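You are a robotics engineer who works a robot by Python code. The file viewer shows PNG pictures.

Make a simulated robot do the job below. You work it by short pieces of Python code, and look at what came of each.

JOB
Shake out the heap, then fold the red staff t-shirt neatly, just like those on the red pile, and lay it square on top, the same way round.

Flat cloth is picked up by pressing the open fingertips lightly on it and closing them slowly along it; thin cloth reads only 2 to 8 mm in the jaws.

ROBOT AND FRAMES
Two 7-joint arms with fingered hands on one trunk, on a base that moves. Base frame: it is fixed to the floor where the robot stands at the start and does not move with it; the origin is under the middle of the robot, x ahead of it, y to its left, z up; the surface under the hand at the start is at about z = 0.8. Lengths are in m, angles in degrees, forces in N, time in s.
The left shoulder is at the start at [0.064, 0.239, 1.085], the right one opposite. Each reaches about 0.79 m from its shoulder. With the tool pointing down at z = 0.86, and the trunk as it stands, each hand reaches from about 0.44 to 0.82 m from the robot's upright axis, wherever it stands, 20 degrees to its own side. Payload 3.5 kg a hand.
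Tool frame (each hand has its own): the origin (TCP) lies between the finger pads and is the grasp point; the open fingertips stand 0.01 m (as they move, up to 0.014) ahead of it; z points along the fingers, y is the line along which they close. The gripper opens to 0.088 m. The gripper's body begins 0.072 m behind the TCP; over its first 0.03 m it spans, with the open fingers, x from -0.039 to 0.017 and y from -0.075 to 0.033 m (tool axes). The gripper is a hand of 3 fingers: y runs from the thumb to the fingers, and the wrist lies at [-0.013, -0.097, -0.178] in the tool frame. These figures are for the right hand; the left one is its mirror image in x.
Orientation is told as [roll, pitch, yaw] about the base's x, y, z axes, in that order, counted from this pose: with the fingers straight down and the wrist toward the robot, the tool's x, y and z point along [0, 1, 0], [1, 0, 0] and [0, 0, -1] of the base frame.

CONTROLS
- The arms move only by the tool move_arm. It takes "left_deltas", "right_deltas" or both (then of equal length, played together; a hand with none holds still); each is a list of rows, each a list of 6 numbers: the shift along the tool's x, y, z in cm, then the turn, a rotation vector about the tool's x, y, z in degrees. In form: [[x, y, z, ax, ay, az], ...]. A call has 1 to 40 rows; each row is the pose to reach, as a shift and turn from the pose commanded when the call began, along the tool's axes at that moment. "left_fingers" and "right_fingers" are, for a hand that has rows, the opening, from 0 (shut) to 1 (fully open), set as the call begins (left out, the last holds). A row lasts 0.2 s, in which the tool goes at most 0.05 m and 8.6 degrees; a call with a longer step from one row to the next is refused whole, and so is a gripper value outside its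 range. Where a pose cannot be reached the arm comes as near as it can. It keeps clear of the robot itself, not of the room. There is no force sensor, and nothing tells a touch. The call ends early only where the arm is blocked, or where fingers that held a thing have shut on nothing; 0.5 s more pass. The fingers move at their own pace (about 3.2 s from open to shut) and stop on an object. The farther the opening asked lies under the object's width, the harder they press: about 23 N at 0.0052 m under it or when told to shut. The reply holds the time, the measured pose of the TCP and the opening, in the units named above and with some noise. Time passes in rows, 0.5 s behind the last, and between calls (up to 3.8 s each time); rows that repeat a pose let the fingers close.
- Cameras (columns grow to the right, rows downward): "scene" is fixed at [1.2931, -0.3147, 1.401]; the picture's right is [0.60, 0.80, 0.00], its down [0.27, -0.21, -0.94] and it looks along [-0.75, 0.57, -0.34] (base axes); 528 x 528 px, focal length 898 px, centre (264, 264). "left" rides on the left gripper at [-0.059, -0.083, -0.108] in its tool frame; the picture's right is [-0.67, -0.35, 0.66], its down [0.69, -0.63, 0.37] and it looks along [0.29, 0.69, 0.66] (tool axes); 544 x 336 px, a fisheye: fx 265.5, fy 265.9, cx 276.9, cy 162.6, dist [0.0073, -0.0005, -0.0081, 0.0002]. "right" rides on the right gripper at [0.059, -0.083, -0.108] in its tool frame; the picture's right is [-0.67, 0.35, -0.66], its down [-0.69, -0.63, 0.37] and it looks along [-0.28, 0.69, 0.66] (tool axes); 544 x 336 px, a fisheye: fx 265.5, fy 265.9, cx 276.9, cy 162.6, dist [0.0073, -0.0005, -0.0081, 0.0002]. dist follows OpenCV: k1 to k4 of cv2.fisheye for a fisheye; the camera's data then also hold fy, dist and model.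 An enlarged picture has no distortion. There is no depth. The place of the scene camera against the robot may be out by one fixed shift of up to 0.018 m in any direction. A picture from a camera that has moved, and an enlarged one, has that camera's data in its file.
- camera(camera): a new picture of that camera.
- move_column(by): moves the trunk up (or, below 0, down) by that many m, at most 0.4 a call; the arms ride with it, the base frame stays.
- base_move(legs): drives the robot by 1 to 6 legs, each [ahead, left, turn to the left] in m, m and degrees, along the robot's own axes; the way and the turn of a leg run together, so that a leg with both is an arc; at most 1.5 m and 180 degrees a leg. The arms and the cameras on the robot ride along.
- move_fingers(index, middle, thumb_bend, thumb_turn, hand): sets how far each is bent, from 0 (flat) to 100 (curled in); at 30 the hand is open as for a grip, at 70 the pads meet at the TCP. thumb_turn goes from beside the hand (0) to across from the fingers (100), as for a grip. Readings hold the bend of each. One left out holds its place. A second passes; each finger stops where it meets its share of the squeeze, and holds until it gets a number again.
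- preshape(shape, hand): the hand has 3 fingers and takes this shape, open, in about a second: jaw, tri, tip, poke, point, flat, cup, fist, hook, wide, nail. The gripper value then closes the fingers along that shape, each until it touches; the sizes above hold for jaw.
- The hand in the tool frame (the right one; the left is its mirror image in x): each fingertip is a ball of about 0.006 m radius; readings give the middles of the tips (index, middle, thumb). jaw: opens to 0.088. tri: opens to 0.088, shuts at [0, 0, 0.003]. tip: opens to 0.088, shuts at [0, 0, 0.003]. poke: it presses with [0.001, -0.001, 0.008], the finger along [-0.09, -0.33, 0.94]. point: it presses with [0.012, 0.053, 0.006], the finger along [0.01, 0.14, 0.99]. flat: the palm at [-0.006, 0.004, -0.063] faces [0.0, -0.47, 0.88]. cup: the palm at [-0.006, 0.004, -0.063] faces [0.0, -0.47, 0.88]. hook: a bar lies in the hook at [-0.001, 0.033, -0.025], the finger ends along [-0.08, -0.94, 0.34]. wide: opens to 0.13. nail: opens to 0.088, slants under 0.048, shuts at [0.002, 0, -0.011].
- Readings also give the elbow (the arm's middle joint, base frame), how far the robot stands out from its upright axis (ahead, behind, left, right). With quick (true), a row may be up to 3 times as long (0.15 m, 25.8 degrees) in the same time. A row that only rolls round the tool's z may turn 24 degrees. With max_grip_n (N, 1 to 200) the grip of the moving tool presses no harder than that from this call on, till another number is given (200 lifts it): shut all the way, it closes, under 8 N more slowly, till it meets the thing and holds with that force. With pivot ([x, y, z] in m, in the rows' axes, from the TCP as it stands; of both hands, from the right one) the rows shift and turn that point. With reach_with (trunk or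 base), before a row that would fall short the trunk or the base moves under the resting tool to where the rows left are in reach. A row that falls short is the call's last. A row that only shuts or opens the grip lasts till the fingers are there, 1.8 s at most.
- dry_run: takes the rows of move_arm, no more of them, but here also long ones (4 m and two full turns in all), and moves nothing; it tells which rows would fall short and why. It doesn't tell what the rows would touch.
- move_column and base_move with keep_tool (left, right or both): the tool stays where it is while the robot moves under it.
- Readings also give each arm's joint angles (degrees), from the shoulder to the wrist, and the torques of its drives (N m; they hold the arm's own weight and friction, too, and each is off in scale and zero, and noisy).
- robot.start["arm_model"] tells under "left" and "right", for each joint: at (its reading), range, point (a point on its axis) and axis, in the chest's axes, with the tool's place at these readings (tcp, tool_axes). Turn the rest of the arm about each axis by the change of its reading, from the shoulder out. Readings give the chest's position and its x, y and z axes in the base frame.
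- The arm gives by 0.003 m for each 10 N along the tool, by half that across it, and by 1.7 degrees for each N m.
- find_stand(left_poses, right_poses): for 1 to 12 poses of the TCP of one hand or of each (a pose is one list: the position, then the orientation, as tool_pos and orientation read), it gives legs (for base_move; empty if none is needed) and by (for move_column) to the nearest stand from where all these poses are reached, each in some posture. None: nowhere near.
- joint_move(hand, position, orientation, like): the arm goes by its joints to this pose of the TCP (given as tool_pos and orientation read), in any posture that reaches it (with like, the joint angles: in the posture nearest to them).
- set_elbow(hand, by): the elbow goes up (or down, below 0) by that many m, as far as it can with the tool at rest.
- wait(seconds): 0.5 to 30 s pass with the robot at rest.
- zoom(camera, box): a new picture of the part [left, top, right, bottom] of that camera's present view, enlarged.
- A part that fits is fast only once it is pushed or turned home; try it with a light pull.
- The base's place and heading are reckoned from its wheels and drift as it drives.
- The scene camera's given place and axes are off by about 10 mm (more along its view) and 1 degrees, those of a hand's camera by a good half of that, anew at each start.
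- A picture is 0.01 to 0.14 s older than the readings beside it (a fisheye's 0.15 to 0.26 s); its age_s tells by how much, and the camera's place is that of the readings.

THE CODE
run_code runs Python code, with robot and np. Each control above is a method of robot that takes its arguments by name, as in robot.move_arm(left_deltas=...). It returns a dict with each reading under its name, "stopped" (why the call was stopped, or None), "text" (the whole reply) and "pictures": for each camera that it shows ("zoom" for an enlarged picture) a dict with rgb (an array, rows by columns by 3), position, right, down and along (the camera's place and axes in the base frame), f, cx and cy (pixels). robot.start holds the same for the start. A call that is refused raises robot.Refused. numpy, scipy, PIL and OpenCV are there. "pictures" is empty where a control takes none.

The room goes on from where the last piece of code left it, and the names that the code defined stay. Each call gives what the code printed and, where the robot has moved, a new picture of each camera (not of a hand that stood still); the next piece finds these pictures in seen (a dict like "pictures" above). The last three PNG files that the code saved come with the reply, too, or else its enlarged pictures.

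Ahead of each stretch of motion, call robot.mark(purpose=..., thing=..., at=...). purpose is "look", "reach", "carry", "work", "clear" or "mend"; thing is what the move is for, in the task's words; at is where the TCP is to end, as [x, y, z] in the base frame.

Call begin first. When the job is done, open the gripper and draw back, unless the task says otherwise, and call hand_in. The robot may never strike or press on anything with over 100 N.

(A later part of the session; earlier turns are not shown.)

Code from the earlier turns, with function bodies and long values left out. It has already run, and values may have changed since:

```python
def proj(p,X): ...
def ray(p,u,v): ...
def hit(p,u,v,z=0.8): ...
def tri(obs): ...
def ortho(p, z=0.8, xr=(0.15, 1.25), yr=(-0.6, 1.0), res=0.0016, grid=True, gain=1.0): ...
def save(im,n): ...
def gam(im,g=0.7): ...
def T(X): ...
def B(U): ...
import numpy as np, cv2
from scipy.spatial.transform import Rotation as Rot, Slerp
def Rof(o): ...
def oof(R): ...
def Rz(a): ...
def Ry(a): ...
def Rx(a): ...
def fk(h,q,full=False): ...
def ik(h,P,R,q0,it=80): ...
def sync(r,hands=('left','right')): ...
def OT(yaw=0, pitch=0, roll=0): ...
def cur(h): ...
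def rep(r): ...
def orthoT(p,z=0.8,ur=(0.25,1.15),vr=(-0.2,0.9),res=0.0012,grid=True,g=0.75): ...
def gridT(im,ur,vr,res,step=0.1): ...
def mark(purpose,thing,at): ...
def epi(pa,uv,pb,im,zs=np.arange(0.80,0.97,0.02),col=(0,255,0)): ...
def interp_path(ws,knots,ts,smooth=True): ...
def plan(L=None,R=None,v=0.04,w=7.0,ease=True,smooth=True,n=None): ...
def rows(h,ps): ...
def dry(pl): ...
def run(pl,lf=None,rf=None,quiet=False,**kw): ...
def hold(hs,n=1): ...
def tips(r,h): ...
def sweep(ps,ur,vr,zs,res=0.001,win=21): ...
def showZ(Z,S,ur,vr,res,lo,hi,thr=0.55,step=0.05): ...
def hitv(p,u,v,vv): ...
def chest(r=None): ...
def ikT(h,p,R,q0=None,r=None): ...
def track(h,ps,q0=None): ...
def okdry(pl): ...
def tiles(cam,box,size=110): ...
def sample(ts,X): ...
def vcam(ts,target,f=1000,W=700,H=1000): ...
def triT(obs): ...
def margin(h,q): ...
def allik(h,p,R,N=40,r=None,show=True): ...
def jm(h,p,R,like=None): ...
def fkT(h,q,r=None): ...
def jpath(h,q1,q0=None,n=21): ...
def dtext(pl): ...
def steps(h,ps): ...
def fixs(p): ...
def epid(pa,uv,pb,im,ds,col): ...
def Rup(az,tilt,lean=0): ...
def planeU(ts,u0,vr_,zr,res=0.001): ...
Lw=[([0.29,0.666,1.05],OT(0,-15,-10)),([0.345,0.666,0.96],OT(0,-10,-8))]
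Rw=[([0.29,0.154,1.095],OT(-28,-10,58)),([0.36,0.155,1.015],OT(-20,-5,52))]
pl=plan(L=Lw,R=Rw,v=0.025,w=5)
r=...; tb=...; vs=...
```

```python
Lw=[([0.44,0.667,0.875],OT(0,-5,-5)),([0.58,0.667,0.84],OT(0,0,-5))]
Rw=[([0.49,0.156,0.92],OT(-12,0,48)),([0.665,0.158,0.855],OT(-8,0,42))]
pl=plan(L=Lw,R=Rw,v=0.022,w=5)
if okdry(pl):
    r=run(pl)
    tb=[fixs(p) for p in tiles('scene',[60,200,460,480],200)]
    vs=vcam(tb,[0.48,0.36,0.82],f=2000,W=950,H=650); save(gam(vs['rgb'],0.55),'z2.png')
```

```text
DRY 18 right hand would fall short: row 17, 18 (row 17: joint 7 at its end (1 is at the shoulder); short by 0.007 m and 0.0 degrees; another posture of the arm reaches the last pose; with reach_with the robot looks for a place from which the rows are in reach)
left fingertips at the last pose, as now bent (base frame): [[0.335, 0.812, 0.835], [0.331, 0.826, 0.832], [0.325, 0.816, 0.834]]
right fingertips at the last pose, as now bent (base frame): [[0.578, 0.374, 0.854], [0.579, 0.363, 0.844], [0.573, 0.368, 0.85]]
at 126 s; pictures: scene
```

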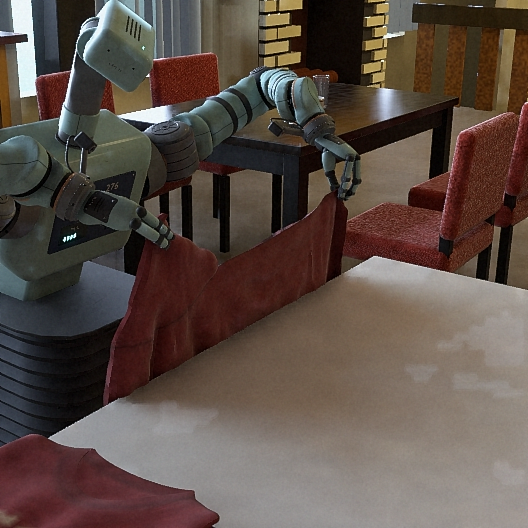

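```python
for o in [(-8,0,42),(-25,0,42),(-40,0,42),(-25,0,20),(-25,-15,35),(-15,-15,30),(-35,0,30),(-30,10,45)]:
    Rw=[([0.49,0.156,0.92],OT(-22,0,48)),([0.665,0.158,0.855],OT(*o))]
    pl=plan(L=Lw,R=Rw,v=0.022,w=5)
    q,e=track('right',pl['right'])[-1]
    ext={'right':pl['right']+[(np.array([0.69,0.158,0.86]),OT(*o)),(np.array([0.5,0.158,0.95]),OT(*o)),(np.array([0.34,0.158,0.83]),OT(*o))]}
    print(o,q.round().astype(int).tolist(),round(e,3),dtext(ext)['text'][:110])
```

```text
(-8, 0, 42) [96, 44, -53, 30, -90, 55, -170] 0.04 right hand would fall short: row 19, 20, 21 (row 19: the arm is stretched; short by 0.022 m and 0.0 degrees; a
(-25, 0, 42) [91, 50, -53, 53, -120, 48, -132] 0.0 every row is in reach
right fingertips at the last pose, as now bent (base frame): [[0.273, 0.268, 0.83], [0.2
(-40, 0, 42) [91, 50, -55, 61, -145, 56, -102] 0.0 right hand would fall short: row 21 (row 21: joint 5 at its end (1 is at the shoulder); short by 0.049 m and 0
(-25, 0, 20) [103, 42, -64, 40, -129, 65, -143] 0.0 right hand would fall short: row 19 (row 19: the arm is stretched; short by 0.009 m and 0.0 degrees; another p
(-25, -15, 35) [88, 53, -56, 64, -145, 44, -115] 0.0 right hand would fall short: row 21 (row 21: joint 5 at its end (1 is at the shoulder); short by 0.094 m and 0
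(-15, -15, 30) [91, 52, -57, 59, -128, 41, -136] 0.0 right hand would fall short: row 21 (row 21: joint 5 at its end (1 is at the shoulder); short by 0.025 m and 0
(-35, 0, 30) [98, 47, -61, 52, -138, 63, -120] 0.0 every row is in reach
right fingertips at the last pose, as now bent (base frame): [[0.274, 0.267, 0.828], [0.
(-30, 10, 45) [93, 48, -53, 47, -117, 55, -130] 0.0 every row is in reach
right fingertips at the last pose, as now bent (base frame): [[0.274, 0.267, 0.83], [0.2
at 126 s; pictures: scene
```

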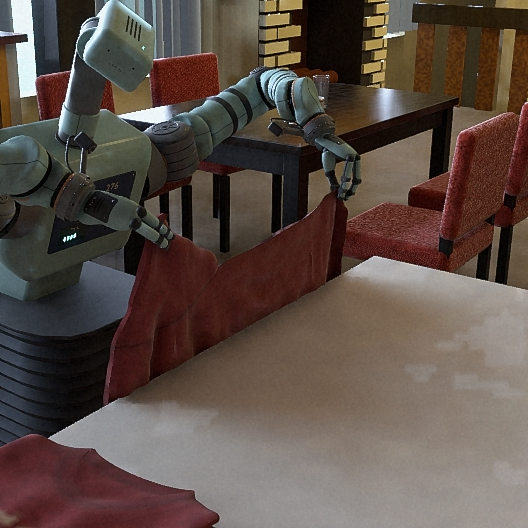

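```python
GR=OT(-25,0,42)
Rw=[([0.49,0.156,0.92],OT(-22,0,48)),([0.665,0.158,0.855],GR)]
pl=plan(L=Lw,R=Rw,v=0.022,w=5)
if okdry(pl):
    r=run(pl)
    tb=[fixs(p) for p in tiles('scene',[60,200,460,480],200)]
    vs=vcam(tb,[0.48,0.36,0.82],f=2000,W=950,H=650); save(gam(vs['rgb'],0.55),'z2.png')
```

```text
t=130.0 stopped=None
 left: uvz=[0.5809 0.6652 0.8372] rpy=[-5.2  0.2 -0.1] w=0.0 q=[104, 68, -81, 73, 100, -60, 52] elbow=[0.21 0.8  1.03]
 right: uvz=[0.6665 0.1595 0.8522] rpy=[ 42.2   0.1 -24.9] w=0.0 q=[91, 51, -54, 54, -119, 48, -131] elbow=[0.24 0.01 0.96]
 base uv=[-0.164  0.387] hd=-0.5 trunk=[-0.087, 0.367] chest=[-0.082  0.384  0.993] bow=20.6
at 130 s; pictures: scene, right, left, z2.png
```

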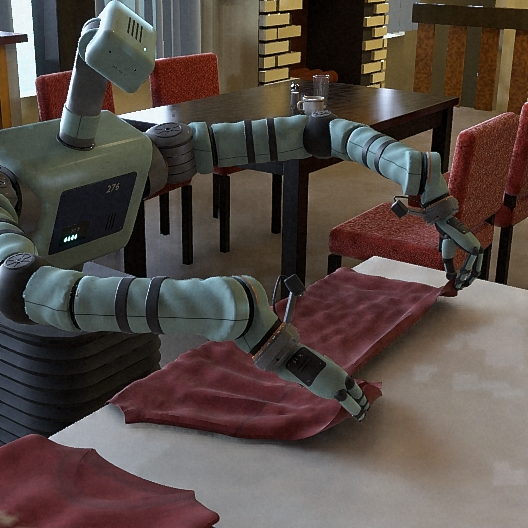

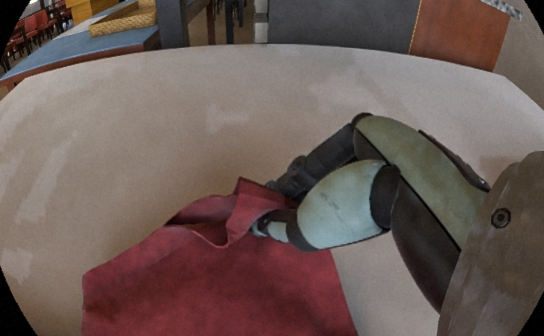

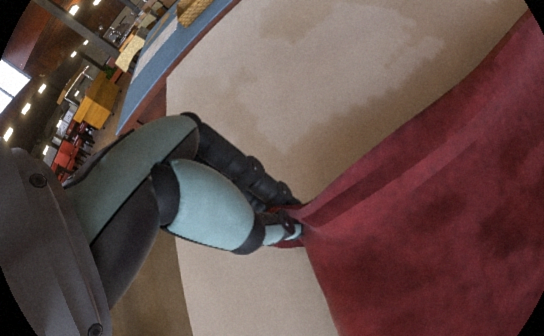

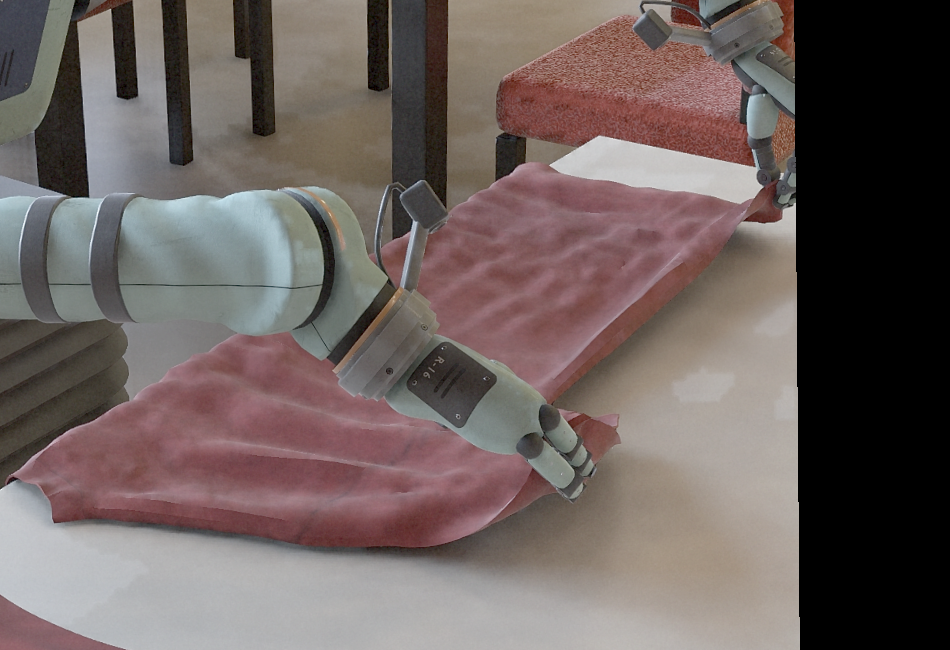

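```python
def orthoS(ts,z=0.805,ur=(0.25,1.1),vr=(-0.1,0.85),res=0.001,g=0.6,step=0.1):
    us=np.arange(ur[1],ur[0],-res); vs_=np.arange(vr[1],vr[0],-res)
    V,U=np.meshgrid(vs_,us)
    return gridT(gam(sample(ts,B(np.stack([U,V,np.full_like(U,z)],-1))),g),ur,vr,res,step)
r=robot.base_move(legs=[[0.28,0.002,0.5]]); sync(r); rep(r)
tb=[fixs(p) for p in tiles('scene',[60,230,528,528],240)]
save(orthoS(tb),'z1.png')
```

```text
t=133.7 stopped=None
 left: uvz=[0.8513 0.671  0.8374] rpy=[-5.2  0.1  0.3] w=0.0 q=[104, 68, -81, 73, 99, -60, 52] elbow=[0.48 0.81 1.03]
 right: uvz=[0.9401 0.1652 0.8529] rpy=[ 42.2   0.  -24.7] w=0.0 q=[91, 51, -54, 54, -120, 48, -131] elbow=[0.52 0.01 0.96]
 base uv=[0.11  0.386] hd=-0.1 trunk=[-0.087, 0.367] chest=[0.191 0.386 0.993] bow=20.6
at 134 s; pictures: scene, right, left, z1.png
```

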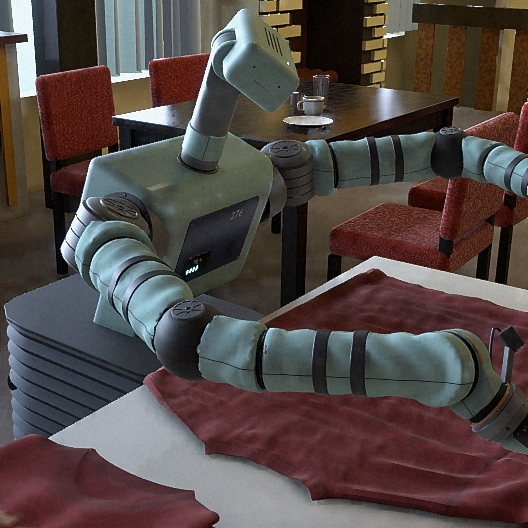

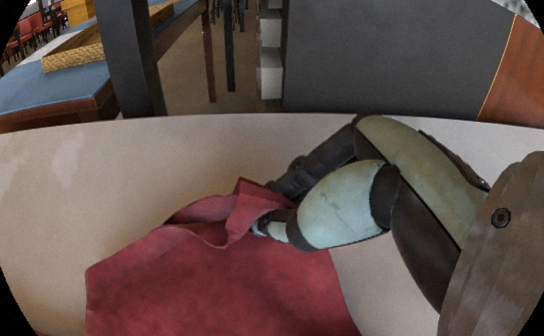

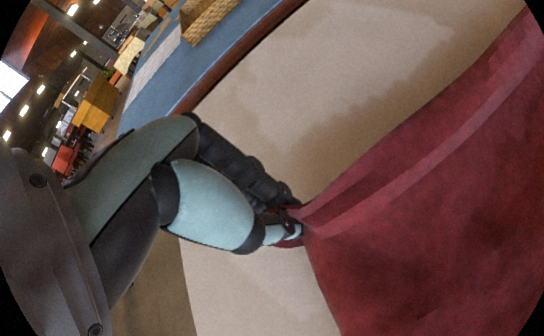

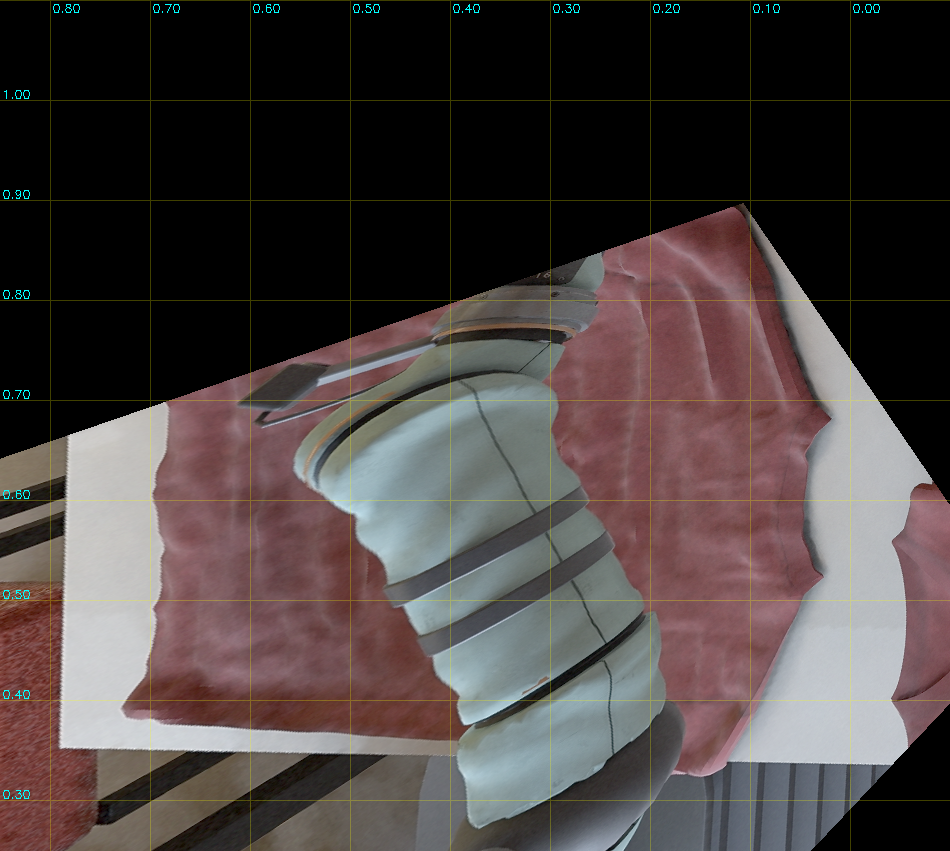

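```python
for pit in (-15,-22):
    pl=plan(L=[([0.924,0.671,0.85],OT(0,-12,-5))],R=[([1.015,0.165,0.89],OT(-22,pit,42))],v=0.015,w=3)
    print(pit,track('right',pl['right'])[-1],track('left',pl['left'])[-1],okdry(pl))
```

```text
DRY 8 right hand would fall short: row 6, 7, 8 (row 6: joint 7 at its end (1 is at the shoulder); short by 0.005 m and 1.0 degrees; the last pose is in reach with the trunk moved by -0.05 m; with reach_with the robot looks for a place from which the rows are in reach)
left fingertips at the last pose, as now bent (base frame): [[0.658, 0.929, 0.848], [0.655, 0.943, 0.846], [0.649, 0.933, 0.845]]
right fingertips at the last pose, as now bent (base frame): [[0.906, 0.493, 0.892], [0.906, 0.482, 0.882], [0.901, 0.488, 0.887]]
-15 (array([ 103.06630126,   32.2433065 ,  -50.2943047 ,   12.0609358 ,
        -95.22042383,   32.3434622 , -170.        ]), np.float64(0.011891997012574462)) (array([102.21960089,  58.39614748, -78.35959098,  55.75433033,
        91.78332284, -46.4482181 ,  41.54117483]), np.float64(0.00034060188864305427)) False
DRY 10 right hand would fall short: row 10 (row 10: joint 7 at its end (1 is at the shoulder); short by 0.005 m and 1.0 degrees; the last pose is in reach with the trunk moved by -0.05 m; with reach_with the robot looks for a place from which the rows are in reach)
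left fingertips at the last pose, as now bent (base frame): [[0.658, 0.929, 0.848], [0.655, 0.943, 0.846], [0.649, 0.933, 0.845]]
right fingertips at the last pose, as now bent (base frame): [[0.906, 0.493, 0.892], [0.907, 0.481, 0.882], [0.902, 0.488, 0.886]]
-22 (array([ 100.10704376,   33.23789635,  -47.7649263 ,   16.74079369,
        -96.23132077,   25.26976579, -170.        ]), np.float64(0.00716910920474693)) (array([102.22572263,  58.37662108, -78.36629049,  55.70830105,
        91.82691852, -46.43898318,  41.48693776]), np.float64(0.0002557900098352598)) False
at 135 s; pictures: scene
```

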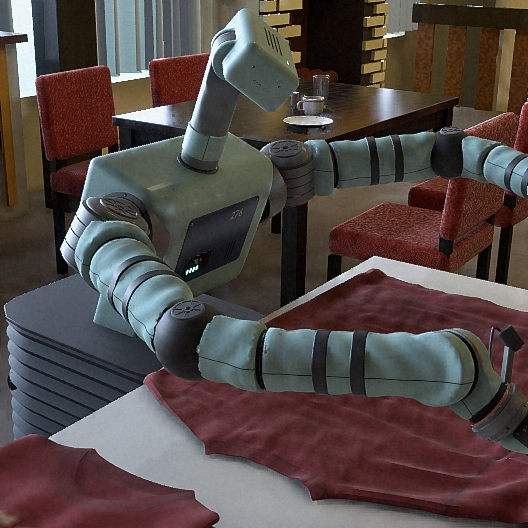

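```python
pl=plan(L=[([0.921,0.671,0.855],OT(0,-12,-5))],R=[([1.003,0.165,0.915],OT(-30,-20,42))],v=0.015,w=3)
if okdry(pl):
    r=run(pl)
    tb=[fixs(p) for p in tiles('scene',[60,230,528,528],240)]
    save(orthoS(tb,z=0.803),'z1.png')
```

```text
t=137.7 stopped=None
 left: uvz=[0.921  0.6697 0.8549] rpy=[ -4.8 -11.9   0. ] w=0.0 q=[103, 60, -78, 59, 90, -48, 44] elbow=[0.51 0.78 1.02]
 right: uvz=[1.0029 0.1645 0.9151] rpy=[ 42.1 -20.2 -30.2] w=0.0 q=[98, 43, -56, 42, -138, 34, -119] elbow=[0.54 0.06 0.98]
 base uv=[0.11  0.386] hd=-0.1 trunk=[-0.087, 0.367] chest=[0.191 0.386 0.993] bow=20.6
at 138 s; pictures: scene, right, left, z1.png
```

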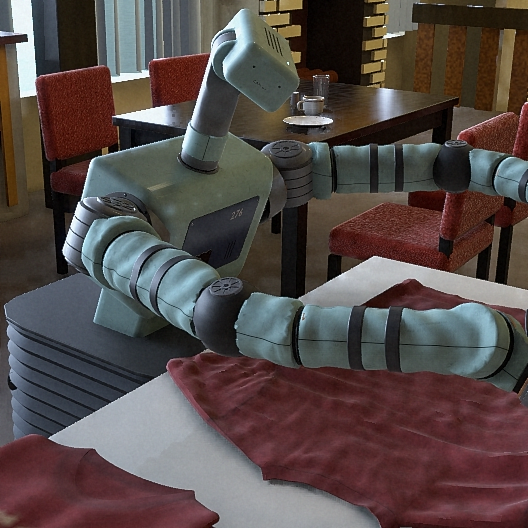

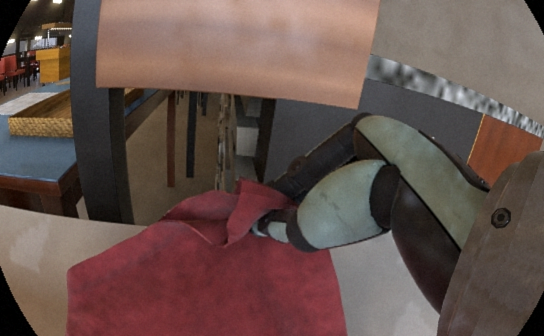

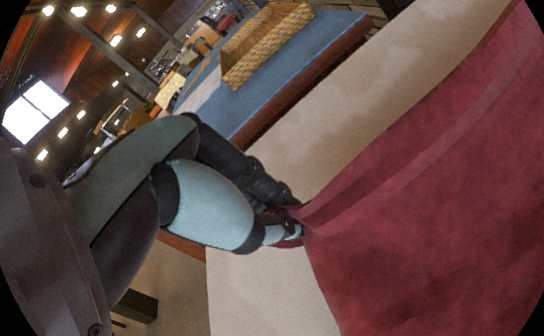

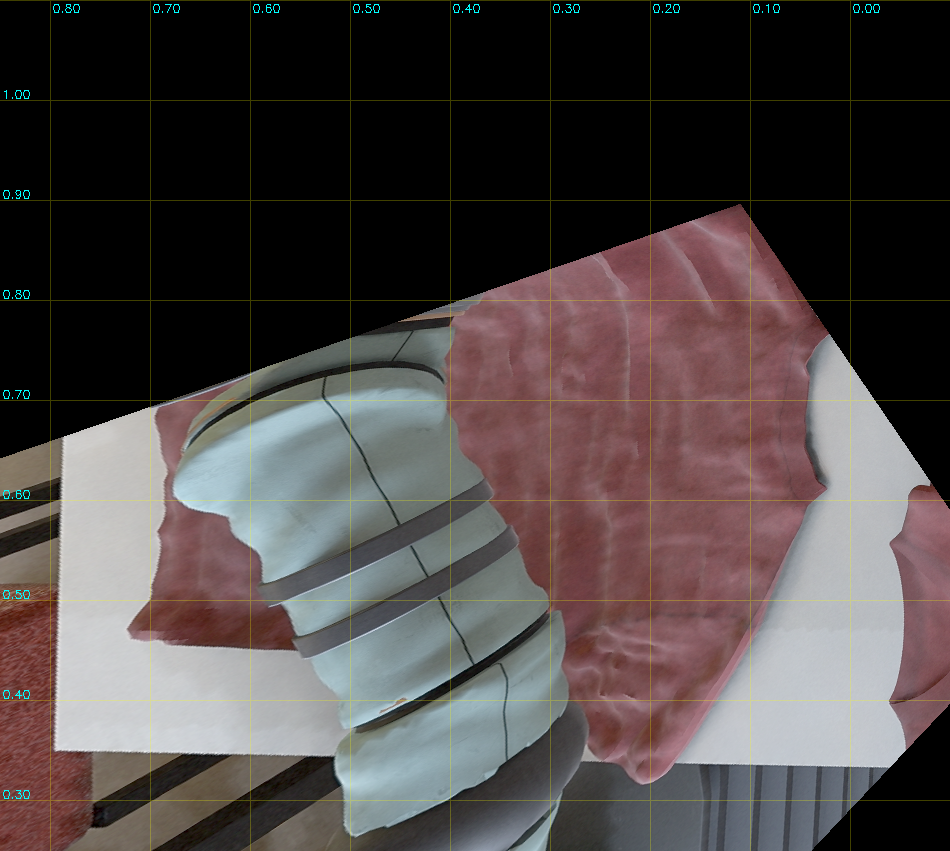

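```python
def arc(h,uf,pend,Rend,n=18,zf=0.808,k=0.97,Rmid=None):
    p0,R0_=cur(h); pend=np.array(pend,float)
    a0=np.arctan2(p0[2]-zf,p0[0]-uf); a1=np.arctan2(pend[2]-zf,pend[0]-uf)
    r0=np.hypot(p0[2]-zf,p0[0]-uf); r1=np.hypot(pend[2]-zf,pend[0]-uf)
    sp=np.ones(n); sp[0]=sp[-1]=0.35; sp[1]=sp[-2]=0.75; ts=np.cumsum(sp)/sp.sum()
    sl=Slerp([0,1],Rot.from_matrix([R0_,Rend])) if Rmid is None else Slerp([0,0.5,1],Rot.from_matrix([R0_,Rmid,Rend]))
    out=[]
    for t in ts:
        a=a0+(a1-a0)*t; rr=(r0+(r1-r0)*t)*(1-(1-k)*np.sin(np.pi*t))
        out.append((np.array([uf+rr*np.cos(a),p0[1]+(pend[1]-p0[1])*t,zf+rr*np.sin(a)]),sl(min(t,1)).as_matrix()))
    return out
for o in [(-25,0,42),(-10,-15,42),(0,-20,42),(10,-25,42),(0,-30,45),(15,-15,45),(20,-30,45)]:
    pl={'left':arc('left',0.83,[0.757,0.671,0.832],OT(0,-30,0)),'right':arc('right',0.83,[0.642,0.187,0.835],OT(*o))}
    print(o,track('right',pl['right'])[-1][0].round(),dtext(pl)['text'][:120])
```

```text
(-25, 0, 42) [  69.   93.  -55.  140. -160.   60.  -67.] every row is in reach
left fingertips at the last pose, as now bent (base frame): [[0.501, 0.875, 0.83], [0.497, 0.889, 
(-10, -15, 42) [  32.   84.  -19.  137. -162.   45.  -90.] every row is in reach
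left fingertips at the last pose, as now bent (base frame): [[0.501, 0.875, 0.83], [0.497, 0.889, 
(0, -20, 42) [  35.   91.  -27.  132. -162.   23.  -82.] every row is in reach
left fingertips at the last pose, as now bent (base frame): [[0.501, 0.875, 0.83], [0.497, 0.889, 
(10, -25, 42) [  37.   92.  -31.  126. -152.    5.  -89.] every row is in reach
left fingertips at the last pose, as now bent (base frame): [[0.501, 0.875, 0.83], [0.497, 0.889, 
(0, -30, 45) [  20.   76.  -11.  131. -162.   20.  -98.] every row is in reach
left fingertips at the last pose, as now bent (base frame): [[0.501, 0.875, 0.83], [0.497, 0.889, 
(15, -15, 45) [  36.   85.  -22.  120.  -76.   25. -170.] every row is in reach
left fingertips at the last pose, as now bent (base frame): [[0.501, 0.875, 0.83], [0.497, 0.889, 
(20, -30, 45) [  24.   57.    2.  117.  -90.   45. -170.] every row is in reach
left fingertips at the last pose, as now bent (base frame): [[0.501, 0.875, 0.83], [0.497, 0.889,
at 138 s; pictures: scene
```

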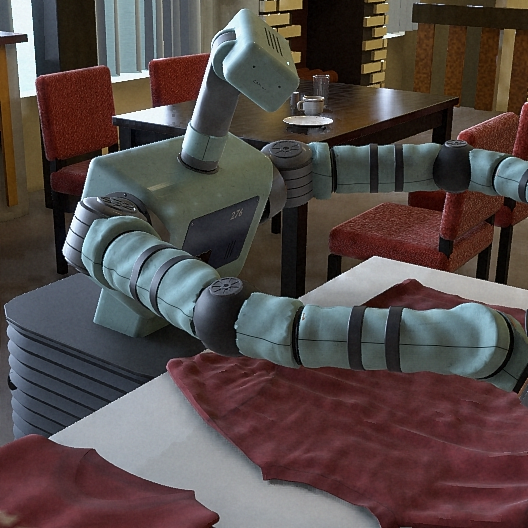

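```python
pl={'left':arc('left',0.83,[0.757,0.671,0.833],OT(0,-28,0),n=20),'right':arc('right',0.83,[0.645,0.187,0.838],OT(-3,-14,35),n=20)}
C_,cp_=chest()
q=track('right',pl['right'])[-1][0]; print(q.round(),T((C_@fk('right',q,True)[3].T).T+cp_).round(2)[3:])
print(steps('left',pl['left']),steps('right',pl['right']))
mark('work','fold the far side of the red staff t-shirt in',[0.645,0.187,0.838])
if okdry(pl):
    r=run(pl)
    tl=tiles('left',[240,0,544,336],170); tr_=tiles('right',[0,40,400,336],200)
    save(orthoS(tl,z=0.808,g=0.8),'z1.png'); save(orthoS(tr_,z=0.808,g=0.8),'z2.png')
```

```text
[  62.   97.  -51.  136. -158.   36.  -83.] [[ 0.34 -0.14  1.02]
 [ 0.41 -0.08  1.  ]
 [ 0.51  0.08  0.95]
 [ 0.55  0.1   0.92]]
(np.float64(0.012878179634634104), np.float64(0.9207802821465116)) (np.float64(0.026791102274284558), np.float64(1.4556698345556713))
t=143.1 stopped=None
 left: uvz=[0.757  0.6695 0.8327] rpy=[  0.2 -27.7  -0.1] w=0.0 q=[90, 89, -78, 120, 35, -58, 106] elbow=[0.39 0.88 1.03]
 right: uvz=[0.6451 0.1866 0.838 ] rpy=[ 35.  -13.8  -3.1] w=0.0 q=[62, 97, -50, 136, -157, 36, -83] elbow=[ 0.33 -0.14  1.02]
 base uv=[0.11  0.386] hd=-0.1 trunk=[-0.087, 0.367] chest=[0.19  0.386 0.992] bow=20.6
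at 143 s; pictures: scene, right, left, z1.png, z2.png
```

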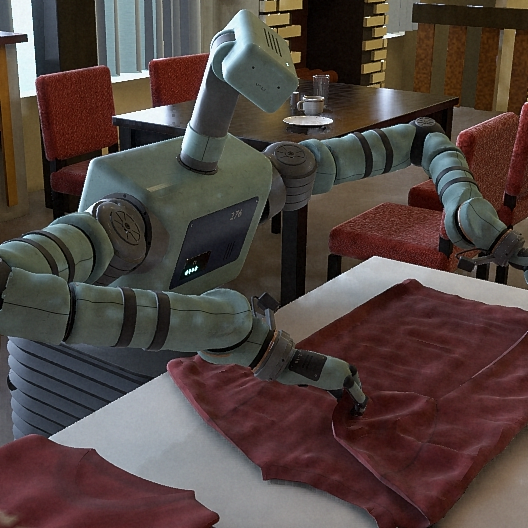

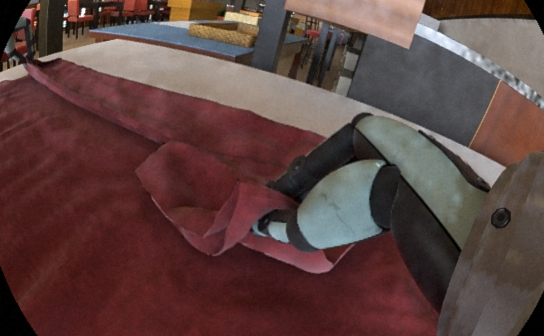

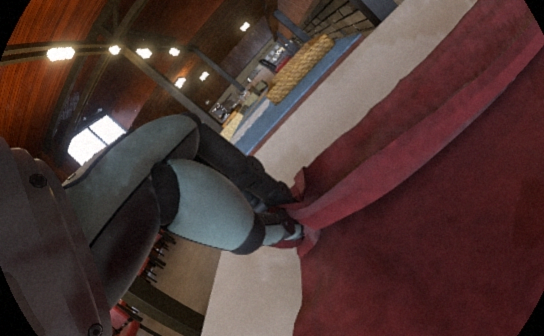

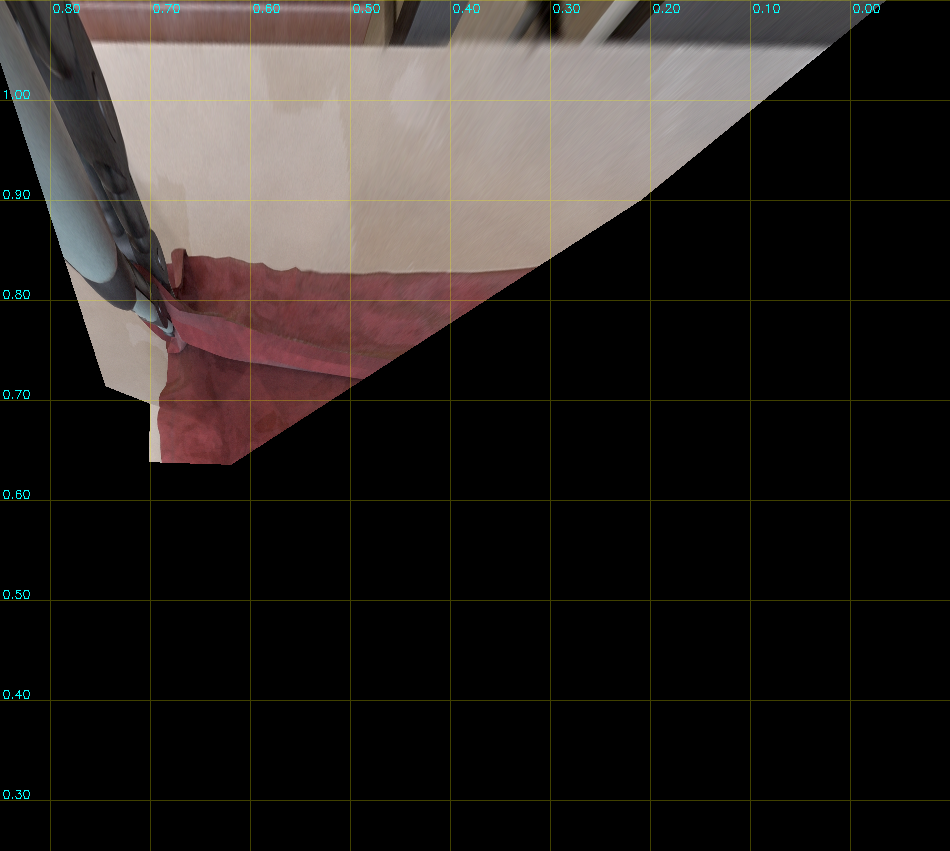

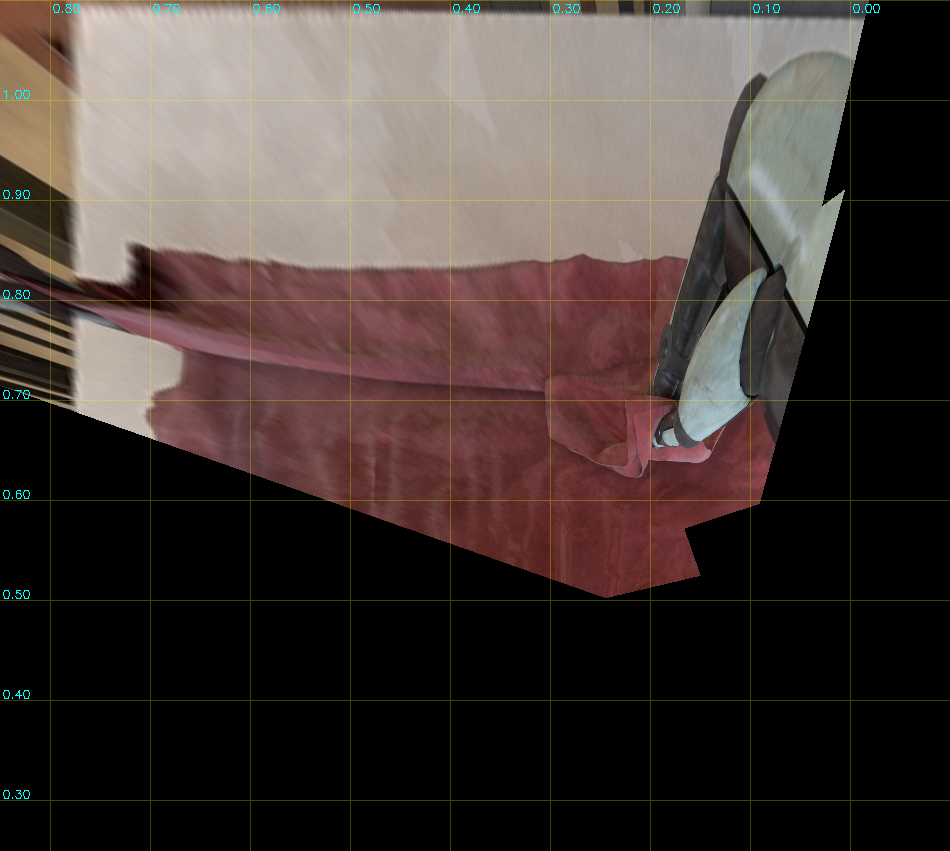

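```python
ta=tiles('right',[120,120,370,290],125)
v1=vcam(ta,[0.66,0.19,0.83],f=900,W=900,H=650); save(gam(v1['rgb'],0.7),'z1.png')
tb=[fixs(p) for p in tiles('scene',[300,340,528,528],120)]
v2=vcam(tb,[0.70,0.19,0.82],f=3600,W=950,H=750); save(gam(v2['rgb'],0.55),'z2.png')
tc=tiles('left',[250,140,390,280],140)
v3=vcam(tc,[0.77,0.66,0.825],f=1300,W=750,H=700); save(gam(v3['rgb'],0.6),'z3.png')
```

```text
at 143 s; pictures: z1.png, z2.png, z3.png
```

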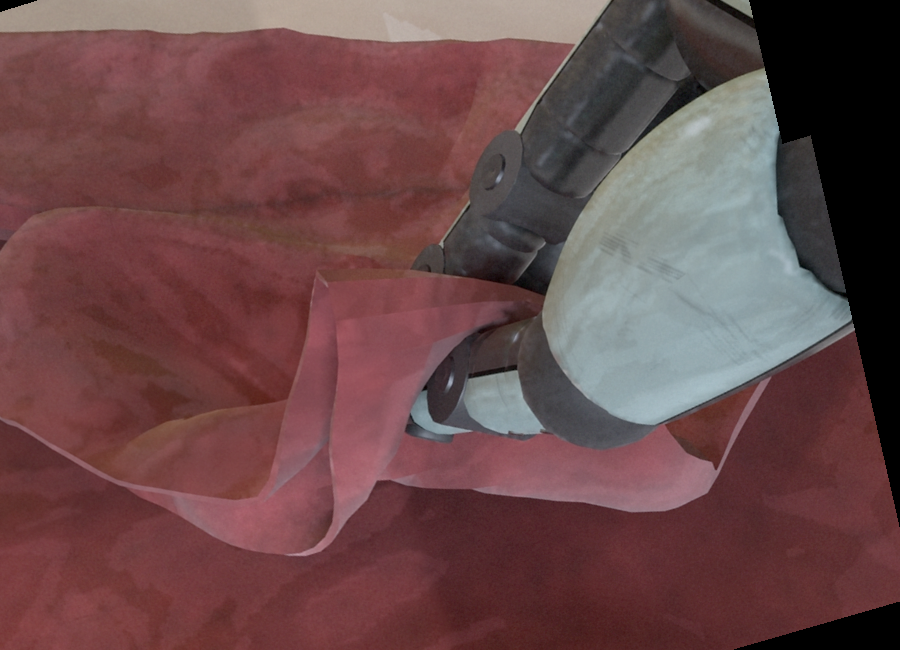

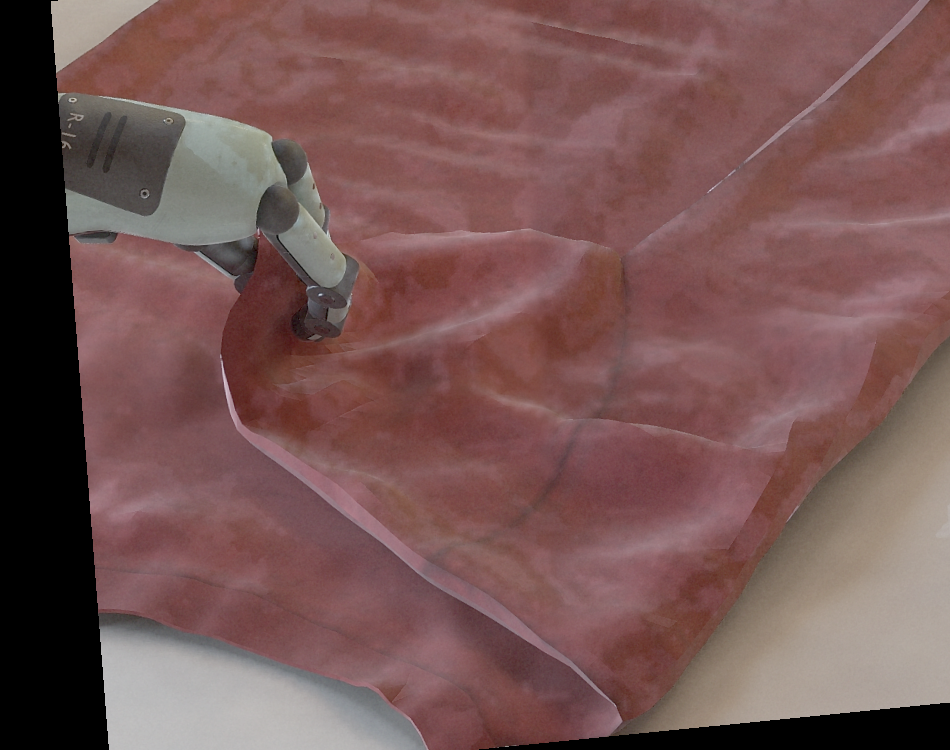

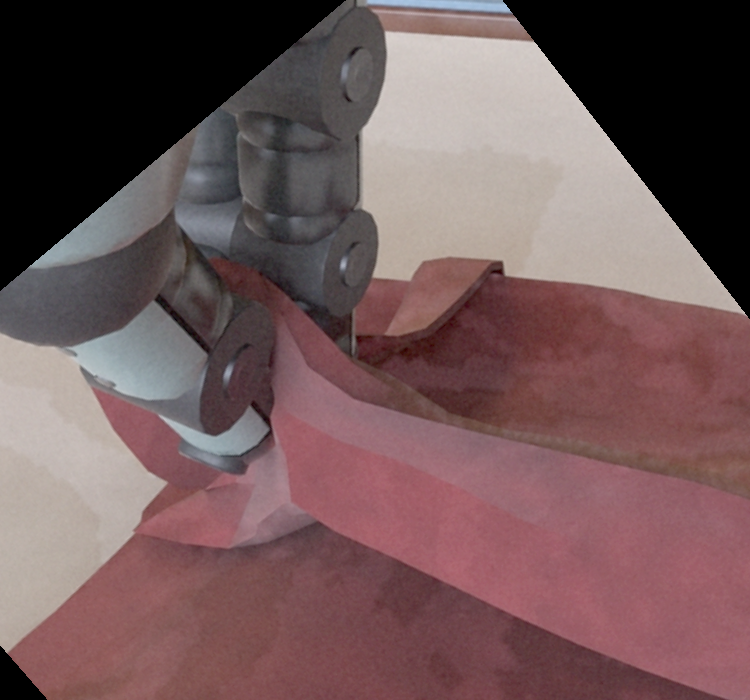

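```python
def hT(p,u,v,z=0.803): return T(hit(p,u,v,z)).round(4)
for uv in [(948,340),(870,425),(790,520),(735,600),(690,665),(630,725)]: print(uv,hT(v2,*uv,0.804))
print('armpit',hT(v2,625,255,0.81),'neck',hT(v2,378,690,0.803),'S',hT(v2,420,572,0.812))
print(triT([(v2,625,255),(v1,0,245)]))
print('hem loop',[hT(v3,500,262,z) for z in (0.81,0.82,0.83)])
print([hT(seen['left'],297,170,z) for z in (0.81,0.82,0.83)])
print(triT([(seen['left'],302,168),(seen['right'],58,60)]))
```

```text
(948, 340) [0.8228 0.303  0.804 ]
(870, 425) [0.8176 0.2394 0.804 ]
(790, 520) [0.8142 0.1749 0.804 ]
(735, 600) [0.8149 0.1262 0.804 ]
(690, 665) [0.8154 0.0891 0.804 ]
(630, 725) [0.8111 0.0544 0.804 ]
armpit [0.7052 0.3028 0.81  ] neck [0.7381 0.0411 0.803 ] S [0.7284 0.0895 0.812 ]
(array([0.7046, 0.3045, 0.8093]), array([0.0002, 0.0002]))
hem loop [array([0.8452, 0.6634, 0.81  ]), array([0.8186, 0.6568, 0.82  ]), array([0.7921, 0.6503, 0.83  ])]
[array([0.8509, 0.6714, 0.81  ]), array([0.8237, 0.6638, 0.82  ]), array([0.7964, 0.6563, 0.83  ])]
(array([0.8178, 0.6585, 0.8192]), array([0.0012, 0.0012]))
at 143 s; pictures: none, as the robot has not moved
```

```python
for o in [(12,-25,32),(20,-22,30),(5,-25,32)]:
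    pl=plan(L=[([0.742,0.681,0.826],OT(0,-38,0))],R=[([0.627,0.193,0.829],OT(*o))],v=0.008,w=4)
    ext={'left':pl['left']+[(np.array([0.70,0.69,0.83]),OT(0,-38,0)),(np.array([0.68,0.70,0.92]),OT(0,-20,0))],
         'right':pl['right']+[(np.array([0.58,0.19,0.832]),OT(*o)),(np.array([0.57,0.16,0.92]),OT(o[0],-10,30))]}
    print(o,track('right',ext['right'])[-2][0].round(),dtext(ext)['text'][:200])
```

```text
(12, -25, 32) [  10.   94.   -4.  141. -162.   21.  -93.] every row is in reach
left fingertips at the last pose, as now bent (base frame): [[0.418, 0.877, 0.917], [0.415, 0.892, 0.917], [0.409, 0.881, 0.915]]
right fingertips at the last pose, as now bent (
(20, -22, 30) [  29.  105.  -26.  138. -162.    7.  -82.] every row is in reach
left fingertips at the last pose, as now bent (base frame): [[0.418, 0.877, 0.917], [0.415, 0.892, 0.917], [0.409, 0.881, 0.915]]
right fingertips at the last pose, as now bent (
(5, -25, 32) [  10.   82.   -1.  142. -162.   38. -106.] right hand would fall short: row 7 (row 7: joint 4, 5 at its end (1 is at the shoulder); short by 0.005 m and 0.0 degrees; another posture of the arm reaches the last pose; with reach_with the robot l
at 143 s; pictures: scene
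```

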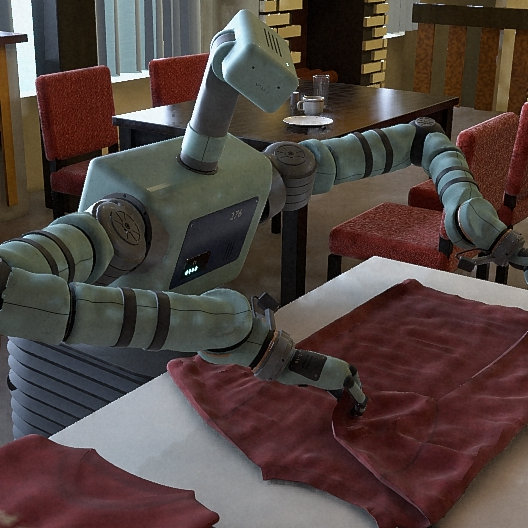

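```python
GR=OT(18,-22,30); GL=OT(0,-38,0)
pl=plan(L=[([0.742,0.681,0.826],GL)],R=[([0.627,0.193,0.829],GR)],v=0.008,w=4)
r=run(pl)
ta=tiles('right',[120,120,370,290],125)
v1=vcam(ta,[0.64,0.19,0.83],f=900,W=900,H=650); save(gam(v1['rgb'],0.7),'z1.png')
tb=[fixs(p) for p in tiles('scene',[300,340,528,528],120)]
v2=vcam(tb,[0.70,0.19,0.82],f=3600,W=950,H=750); save(gam(v2['rgb'],0.55),'z2.png')
tc=tiles('left',[250,140,390,280],140)
v3=vcam(tc,[0.755,0.67,0.825],f=1300,W=750,H=700); save(gam(v3['rgb'],0.6),'z3.png')
```

```text
t=146.1 stopped=None
 left: uvz=[0.742  0.6798 0.8262] rpy=[  0.3 -37.8  -0.2] w=0.0 q=[80, 91, -76, 125, 14, -61, 121] elbow=[0.38 0.89 1.01]
 right: uvz=[0.6272 0.1931 0.8287] rpy=[ 30.2 -22.   17.7] w=0.0 q=[57, 99, -51, 132, -144, 11, -101] elbow=[ 0.32 -0.14  1.02]
 base uv=[0.11  0.386] hd=-0.1 trunk=[-0.087, 0.367] chest=[0.19  0.386 0.991] bow=20.7
at 146 s; pictures: scene, right, left, z1.png, z2.png, z3.png
```

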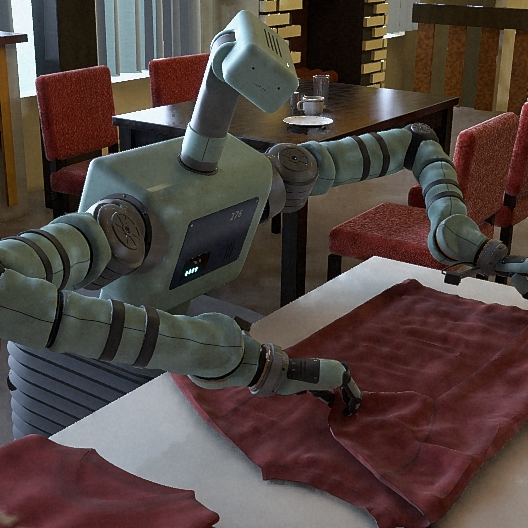

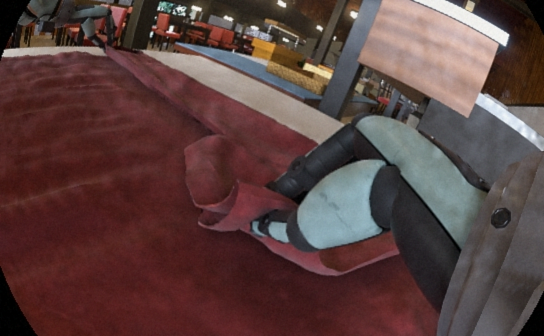

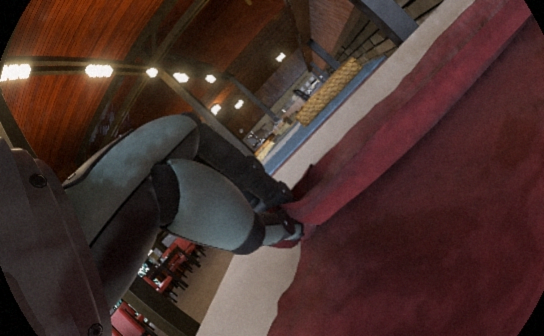

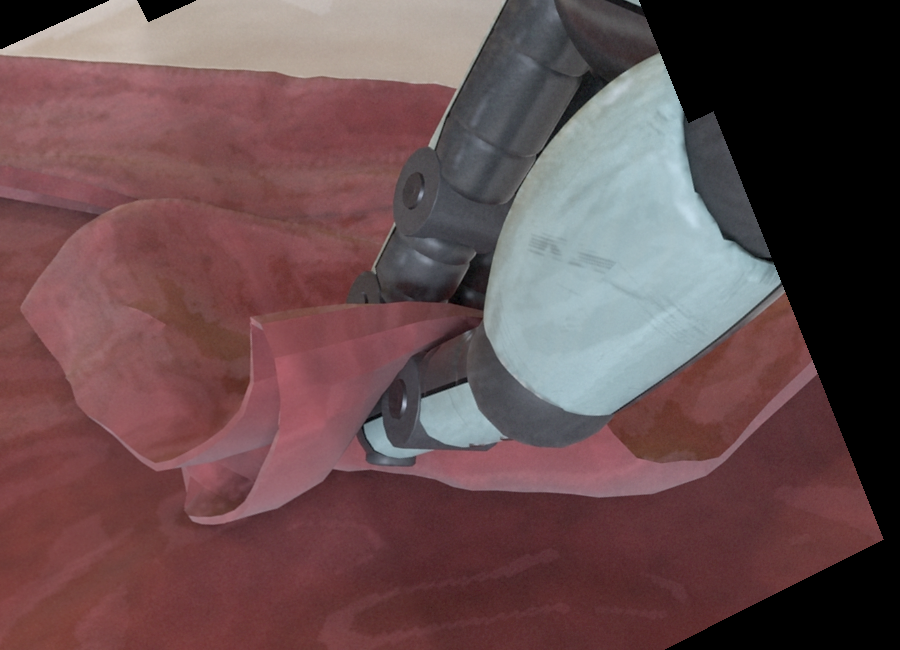

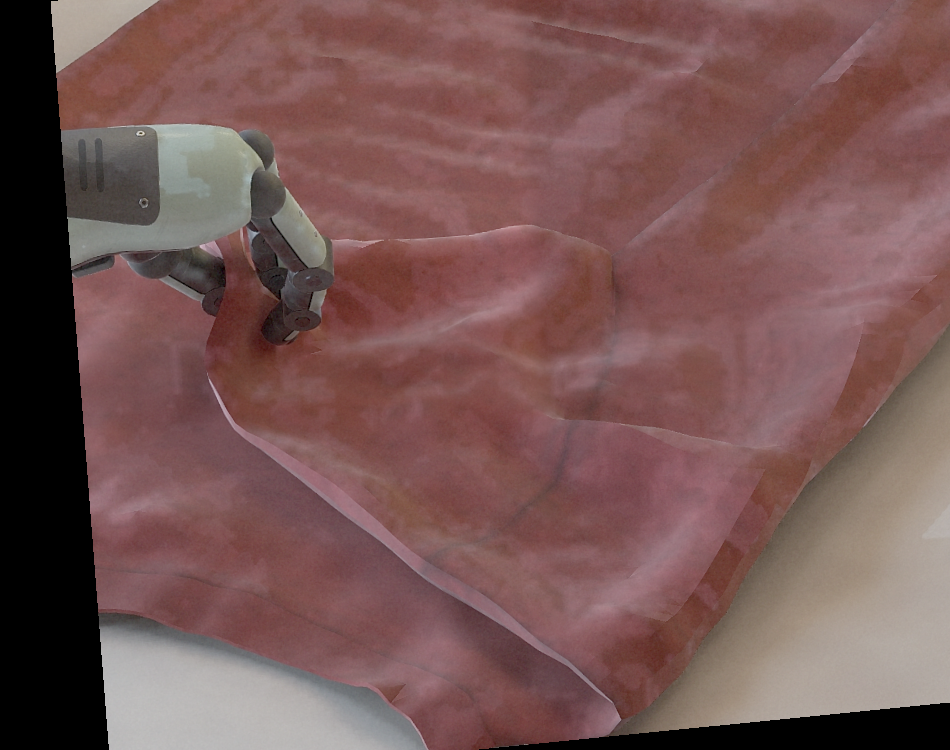

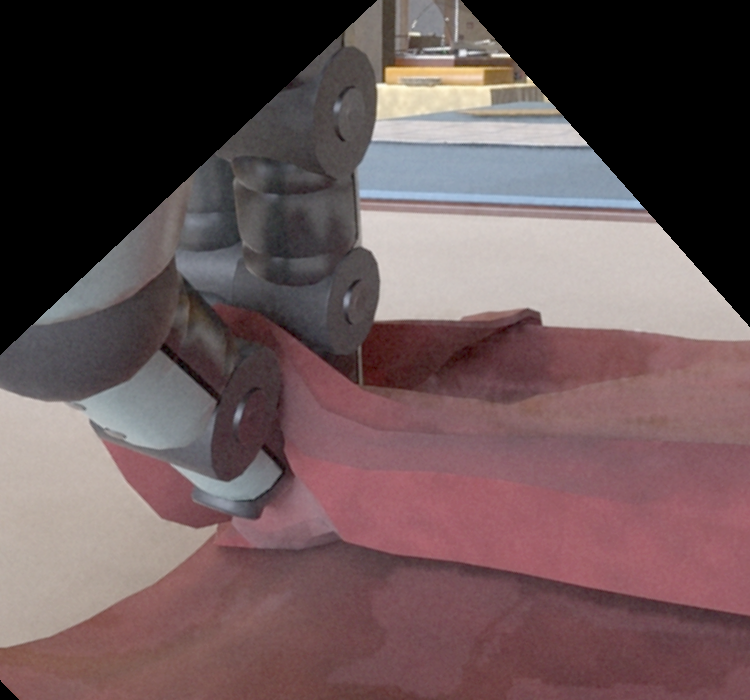

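```python
mark('clear','the folded far side of the red staff t-shirt',[0.56,0.15,0.95])
pl=plan(L=[([0.742,0.681,0.830],GL),([0.70,0.695,0.834],GL),([0.66,0.71,0.95],OT(0,-15,0))],
        R=[([0.626,0.193,0.832],GR),([0.582,0.188,0.836],GR),([0.57,0.15,0.96],OT(15,-8,25))],v=0.02,w=5)
for h in pl: pl[h]=[cur(h)]*2+pl[h]
if okdry(pl):
    r=run(pl,lf=0.3,rf=0.3)
    tl=tiles('left',[240,0,544,336],170); tr_=tiles('right',[0,40,400,336],200)
    save(orthoS(tl,z=0.808,g=0.8),'z1.png'); save(orthoS(tr_,z=0.808,g=0.8),'z2.png')
```

```text
t=150.6 stopped=None
 left: uvz=[0.6606 0.7095 0.95  ] rpy=[  0.1 -15.2  -0.1] w=0.0255 q=[98, 110, -64, 129, 87, -65, 76] elbow=[0.29 0.9  1.09]
 right: uvz=[0.5693 0.15   0.96  ] rpy=[24.9 -8.3 14.9] w=0.0274 q=[39, 147, -23, 133, -164, -23, -27] elbow=[ 0.22 -0.04  1.22]
 base uv=[0.11  0.386] hd=-0.1 trunk=[-0.087, 0.367] chest=[0.189 0.386 0.994] bow=20.4
at 151 s; pictures: scene, right, left, z1.png, z2.png
```

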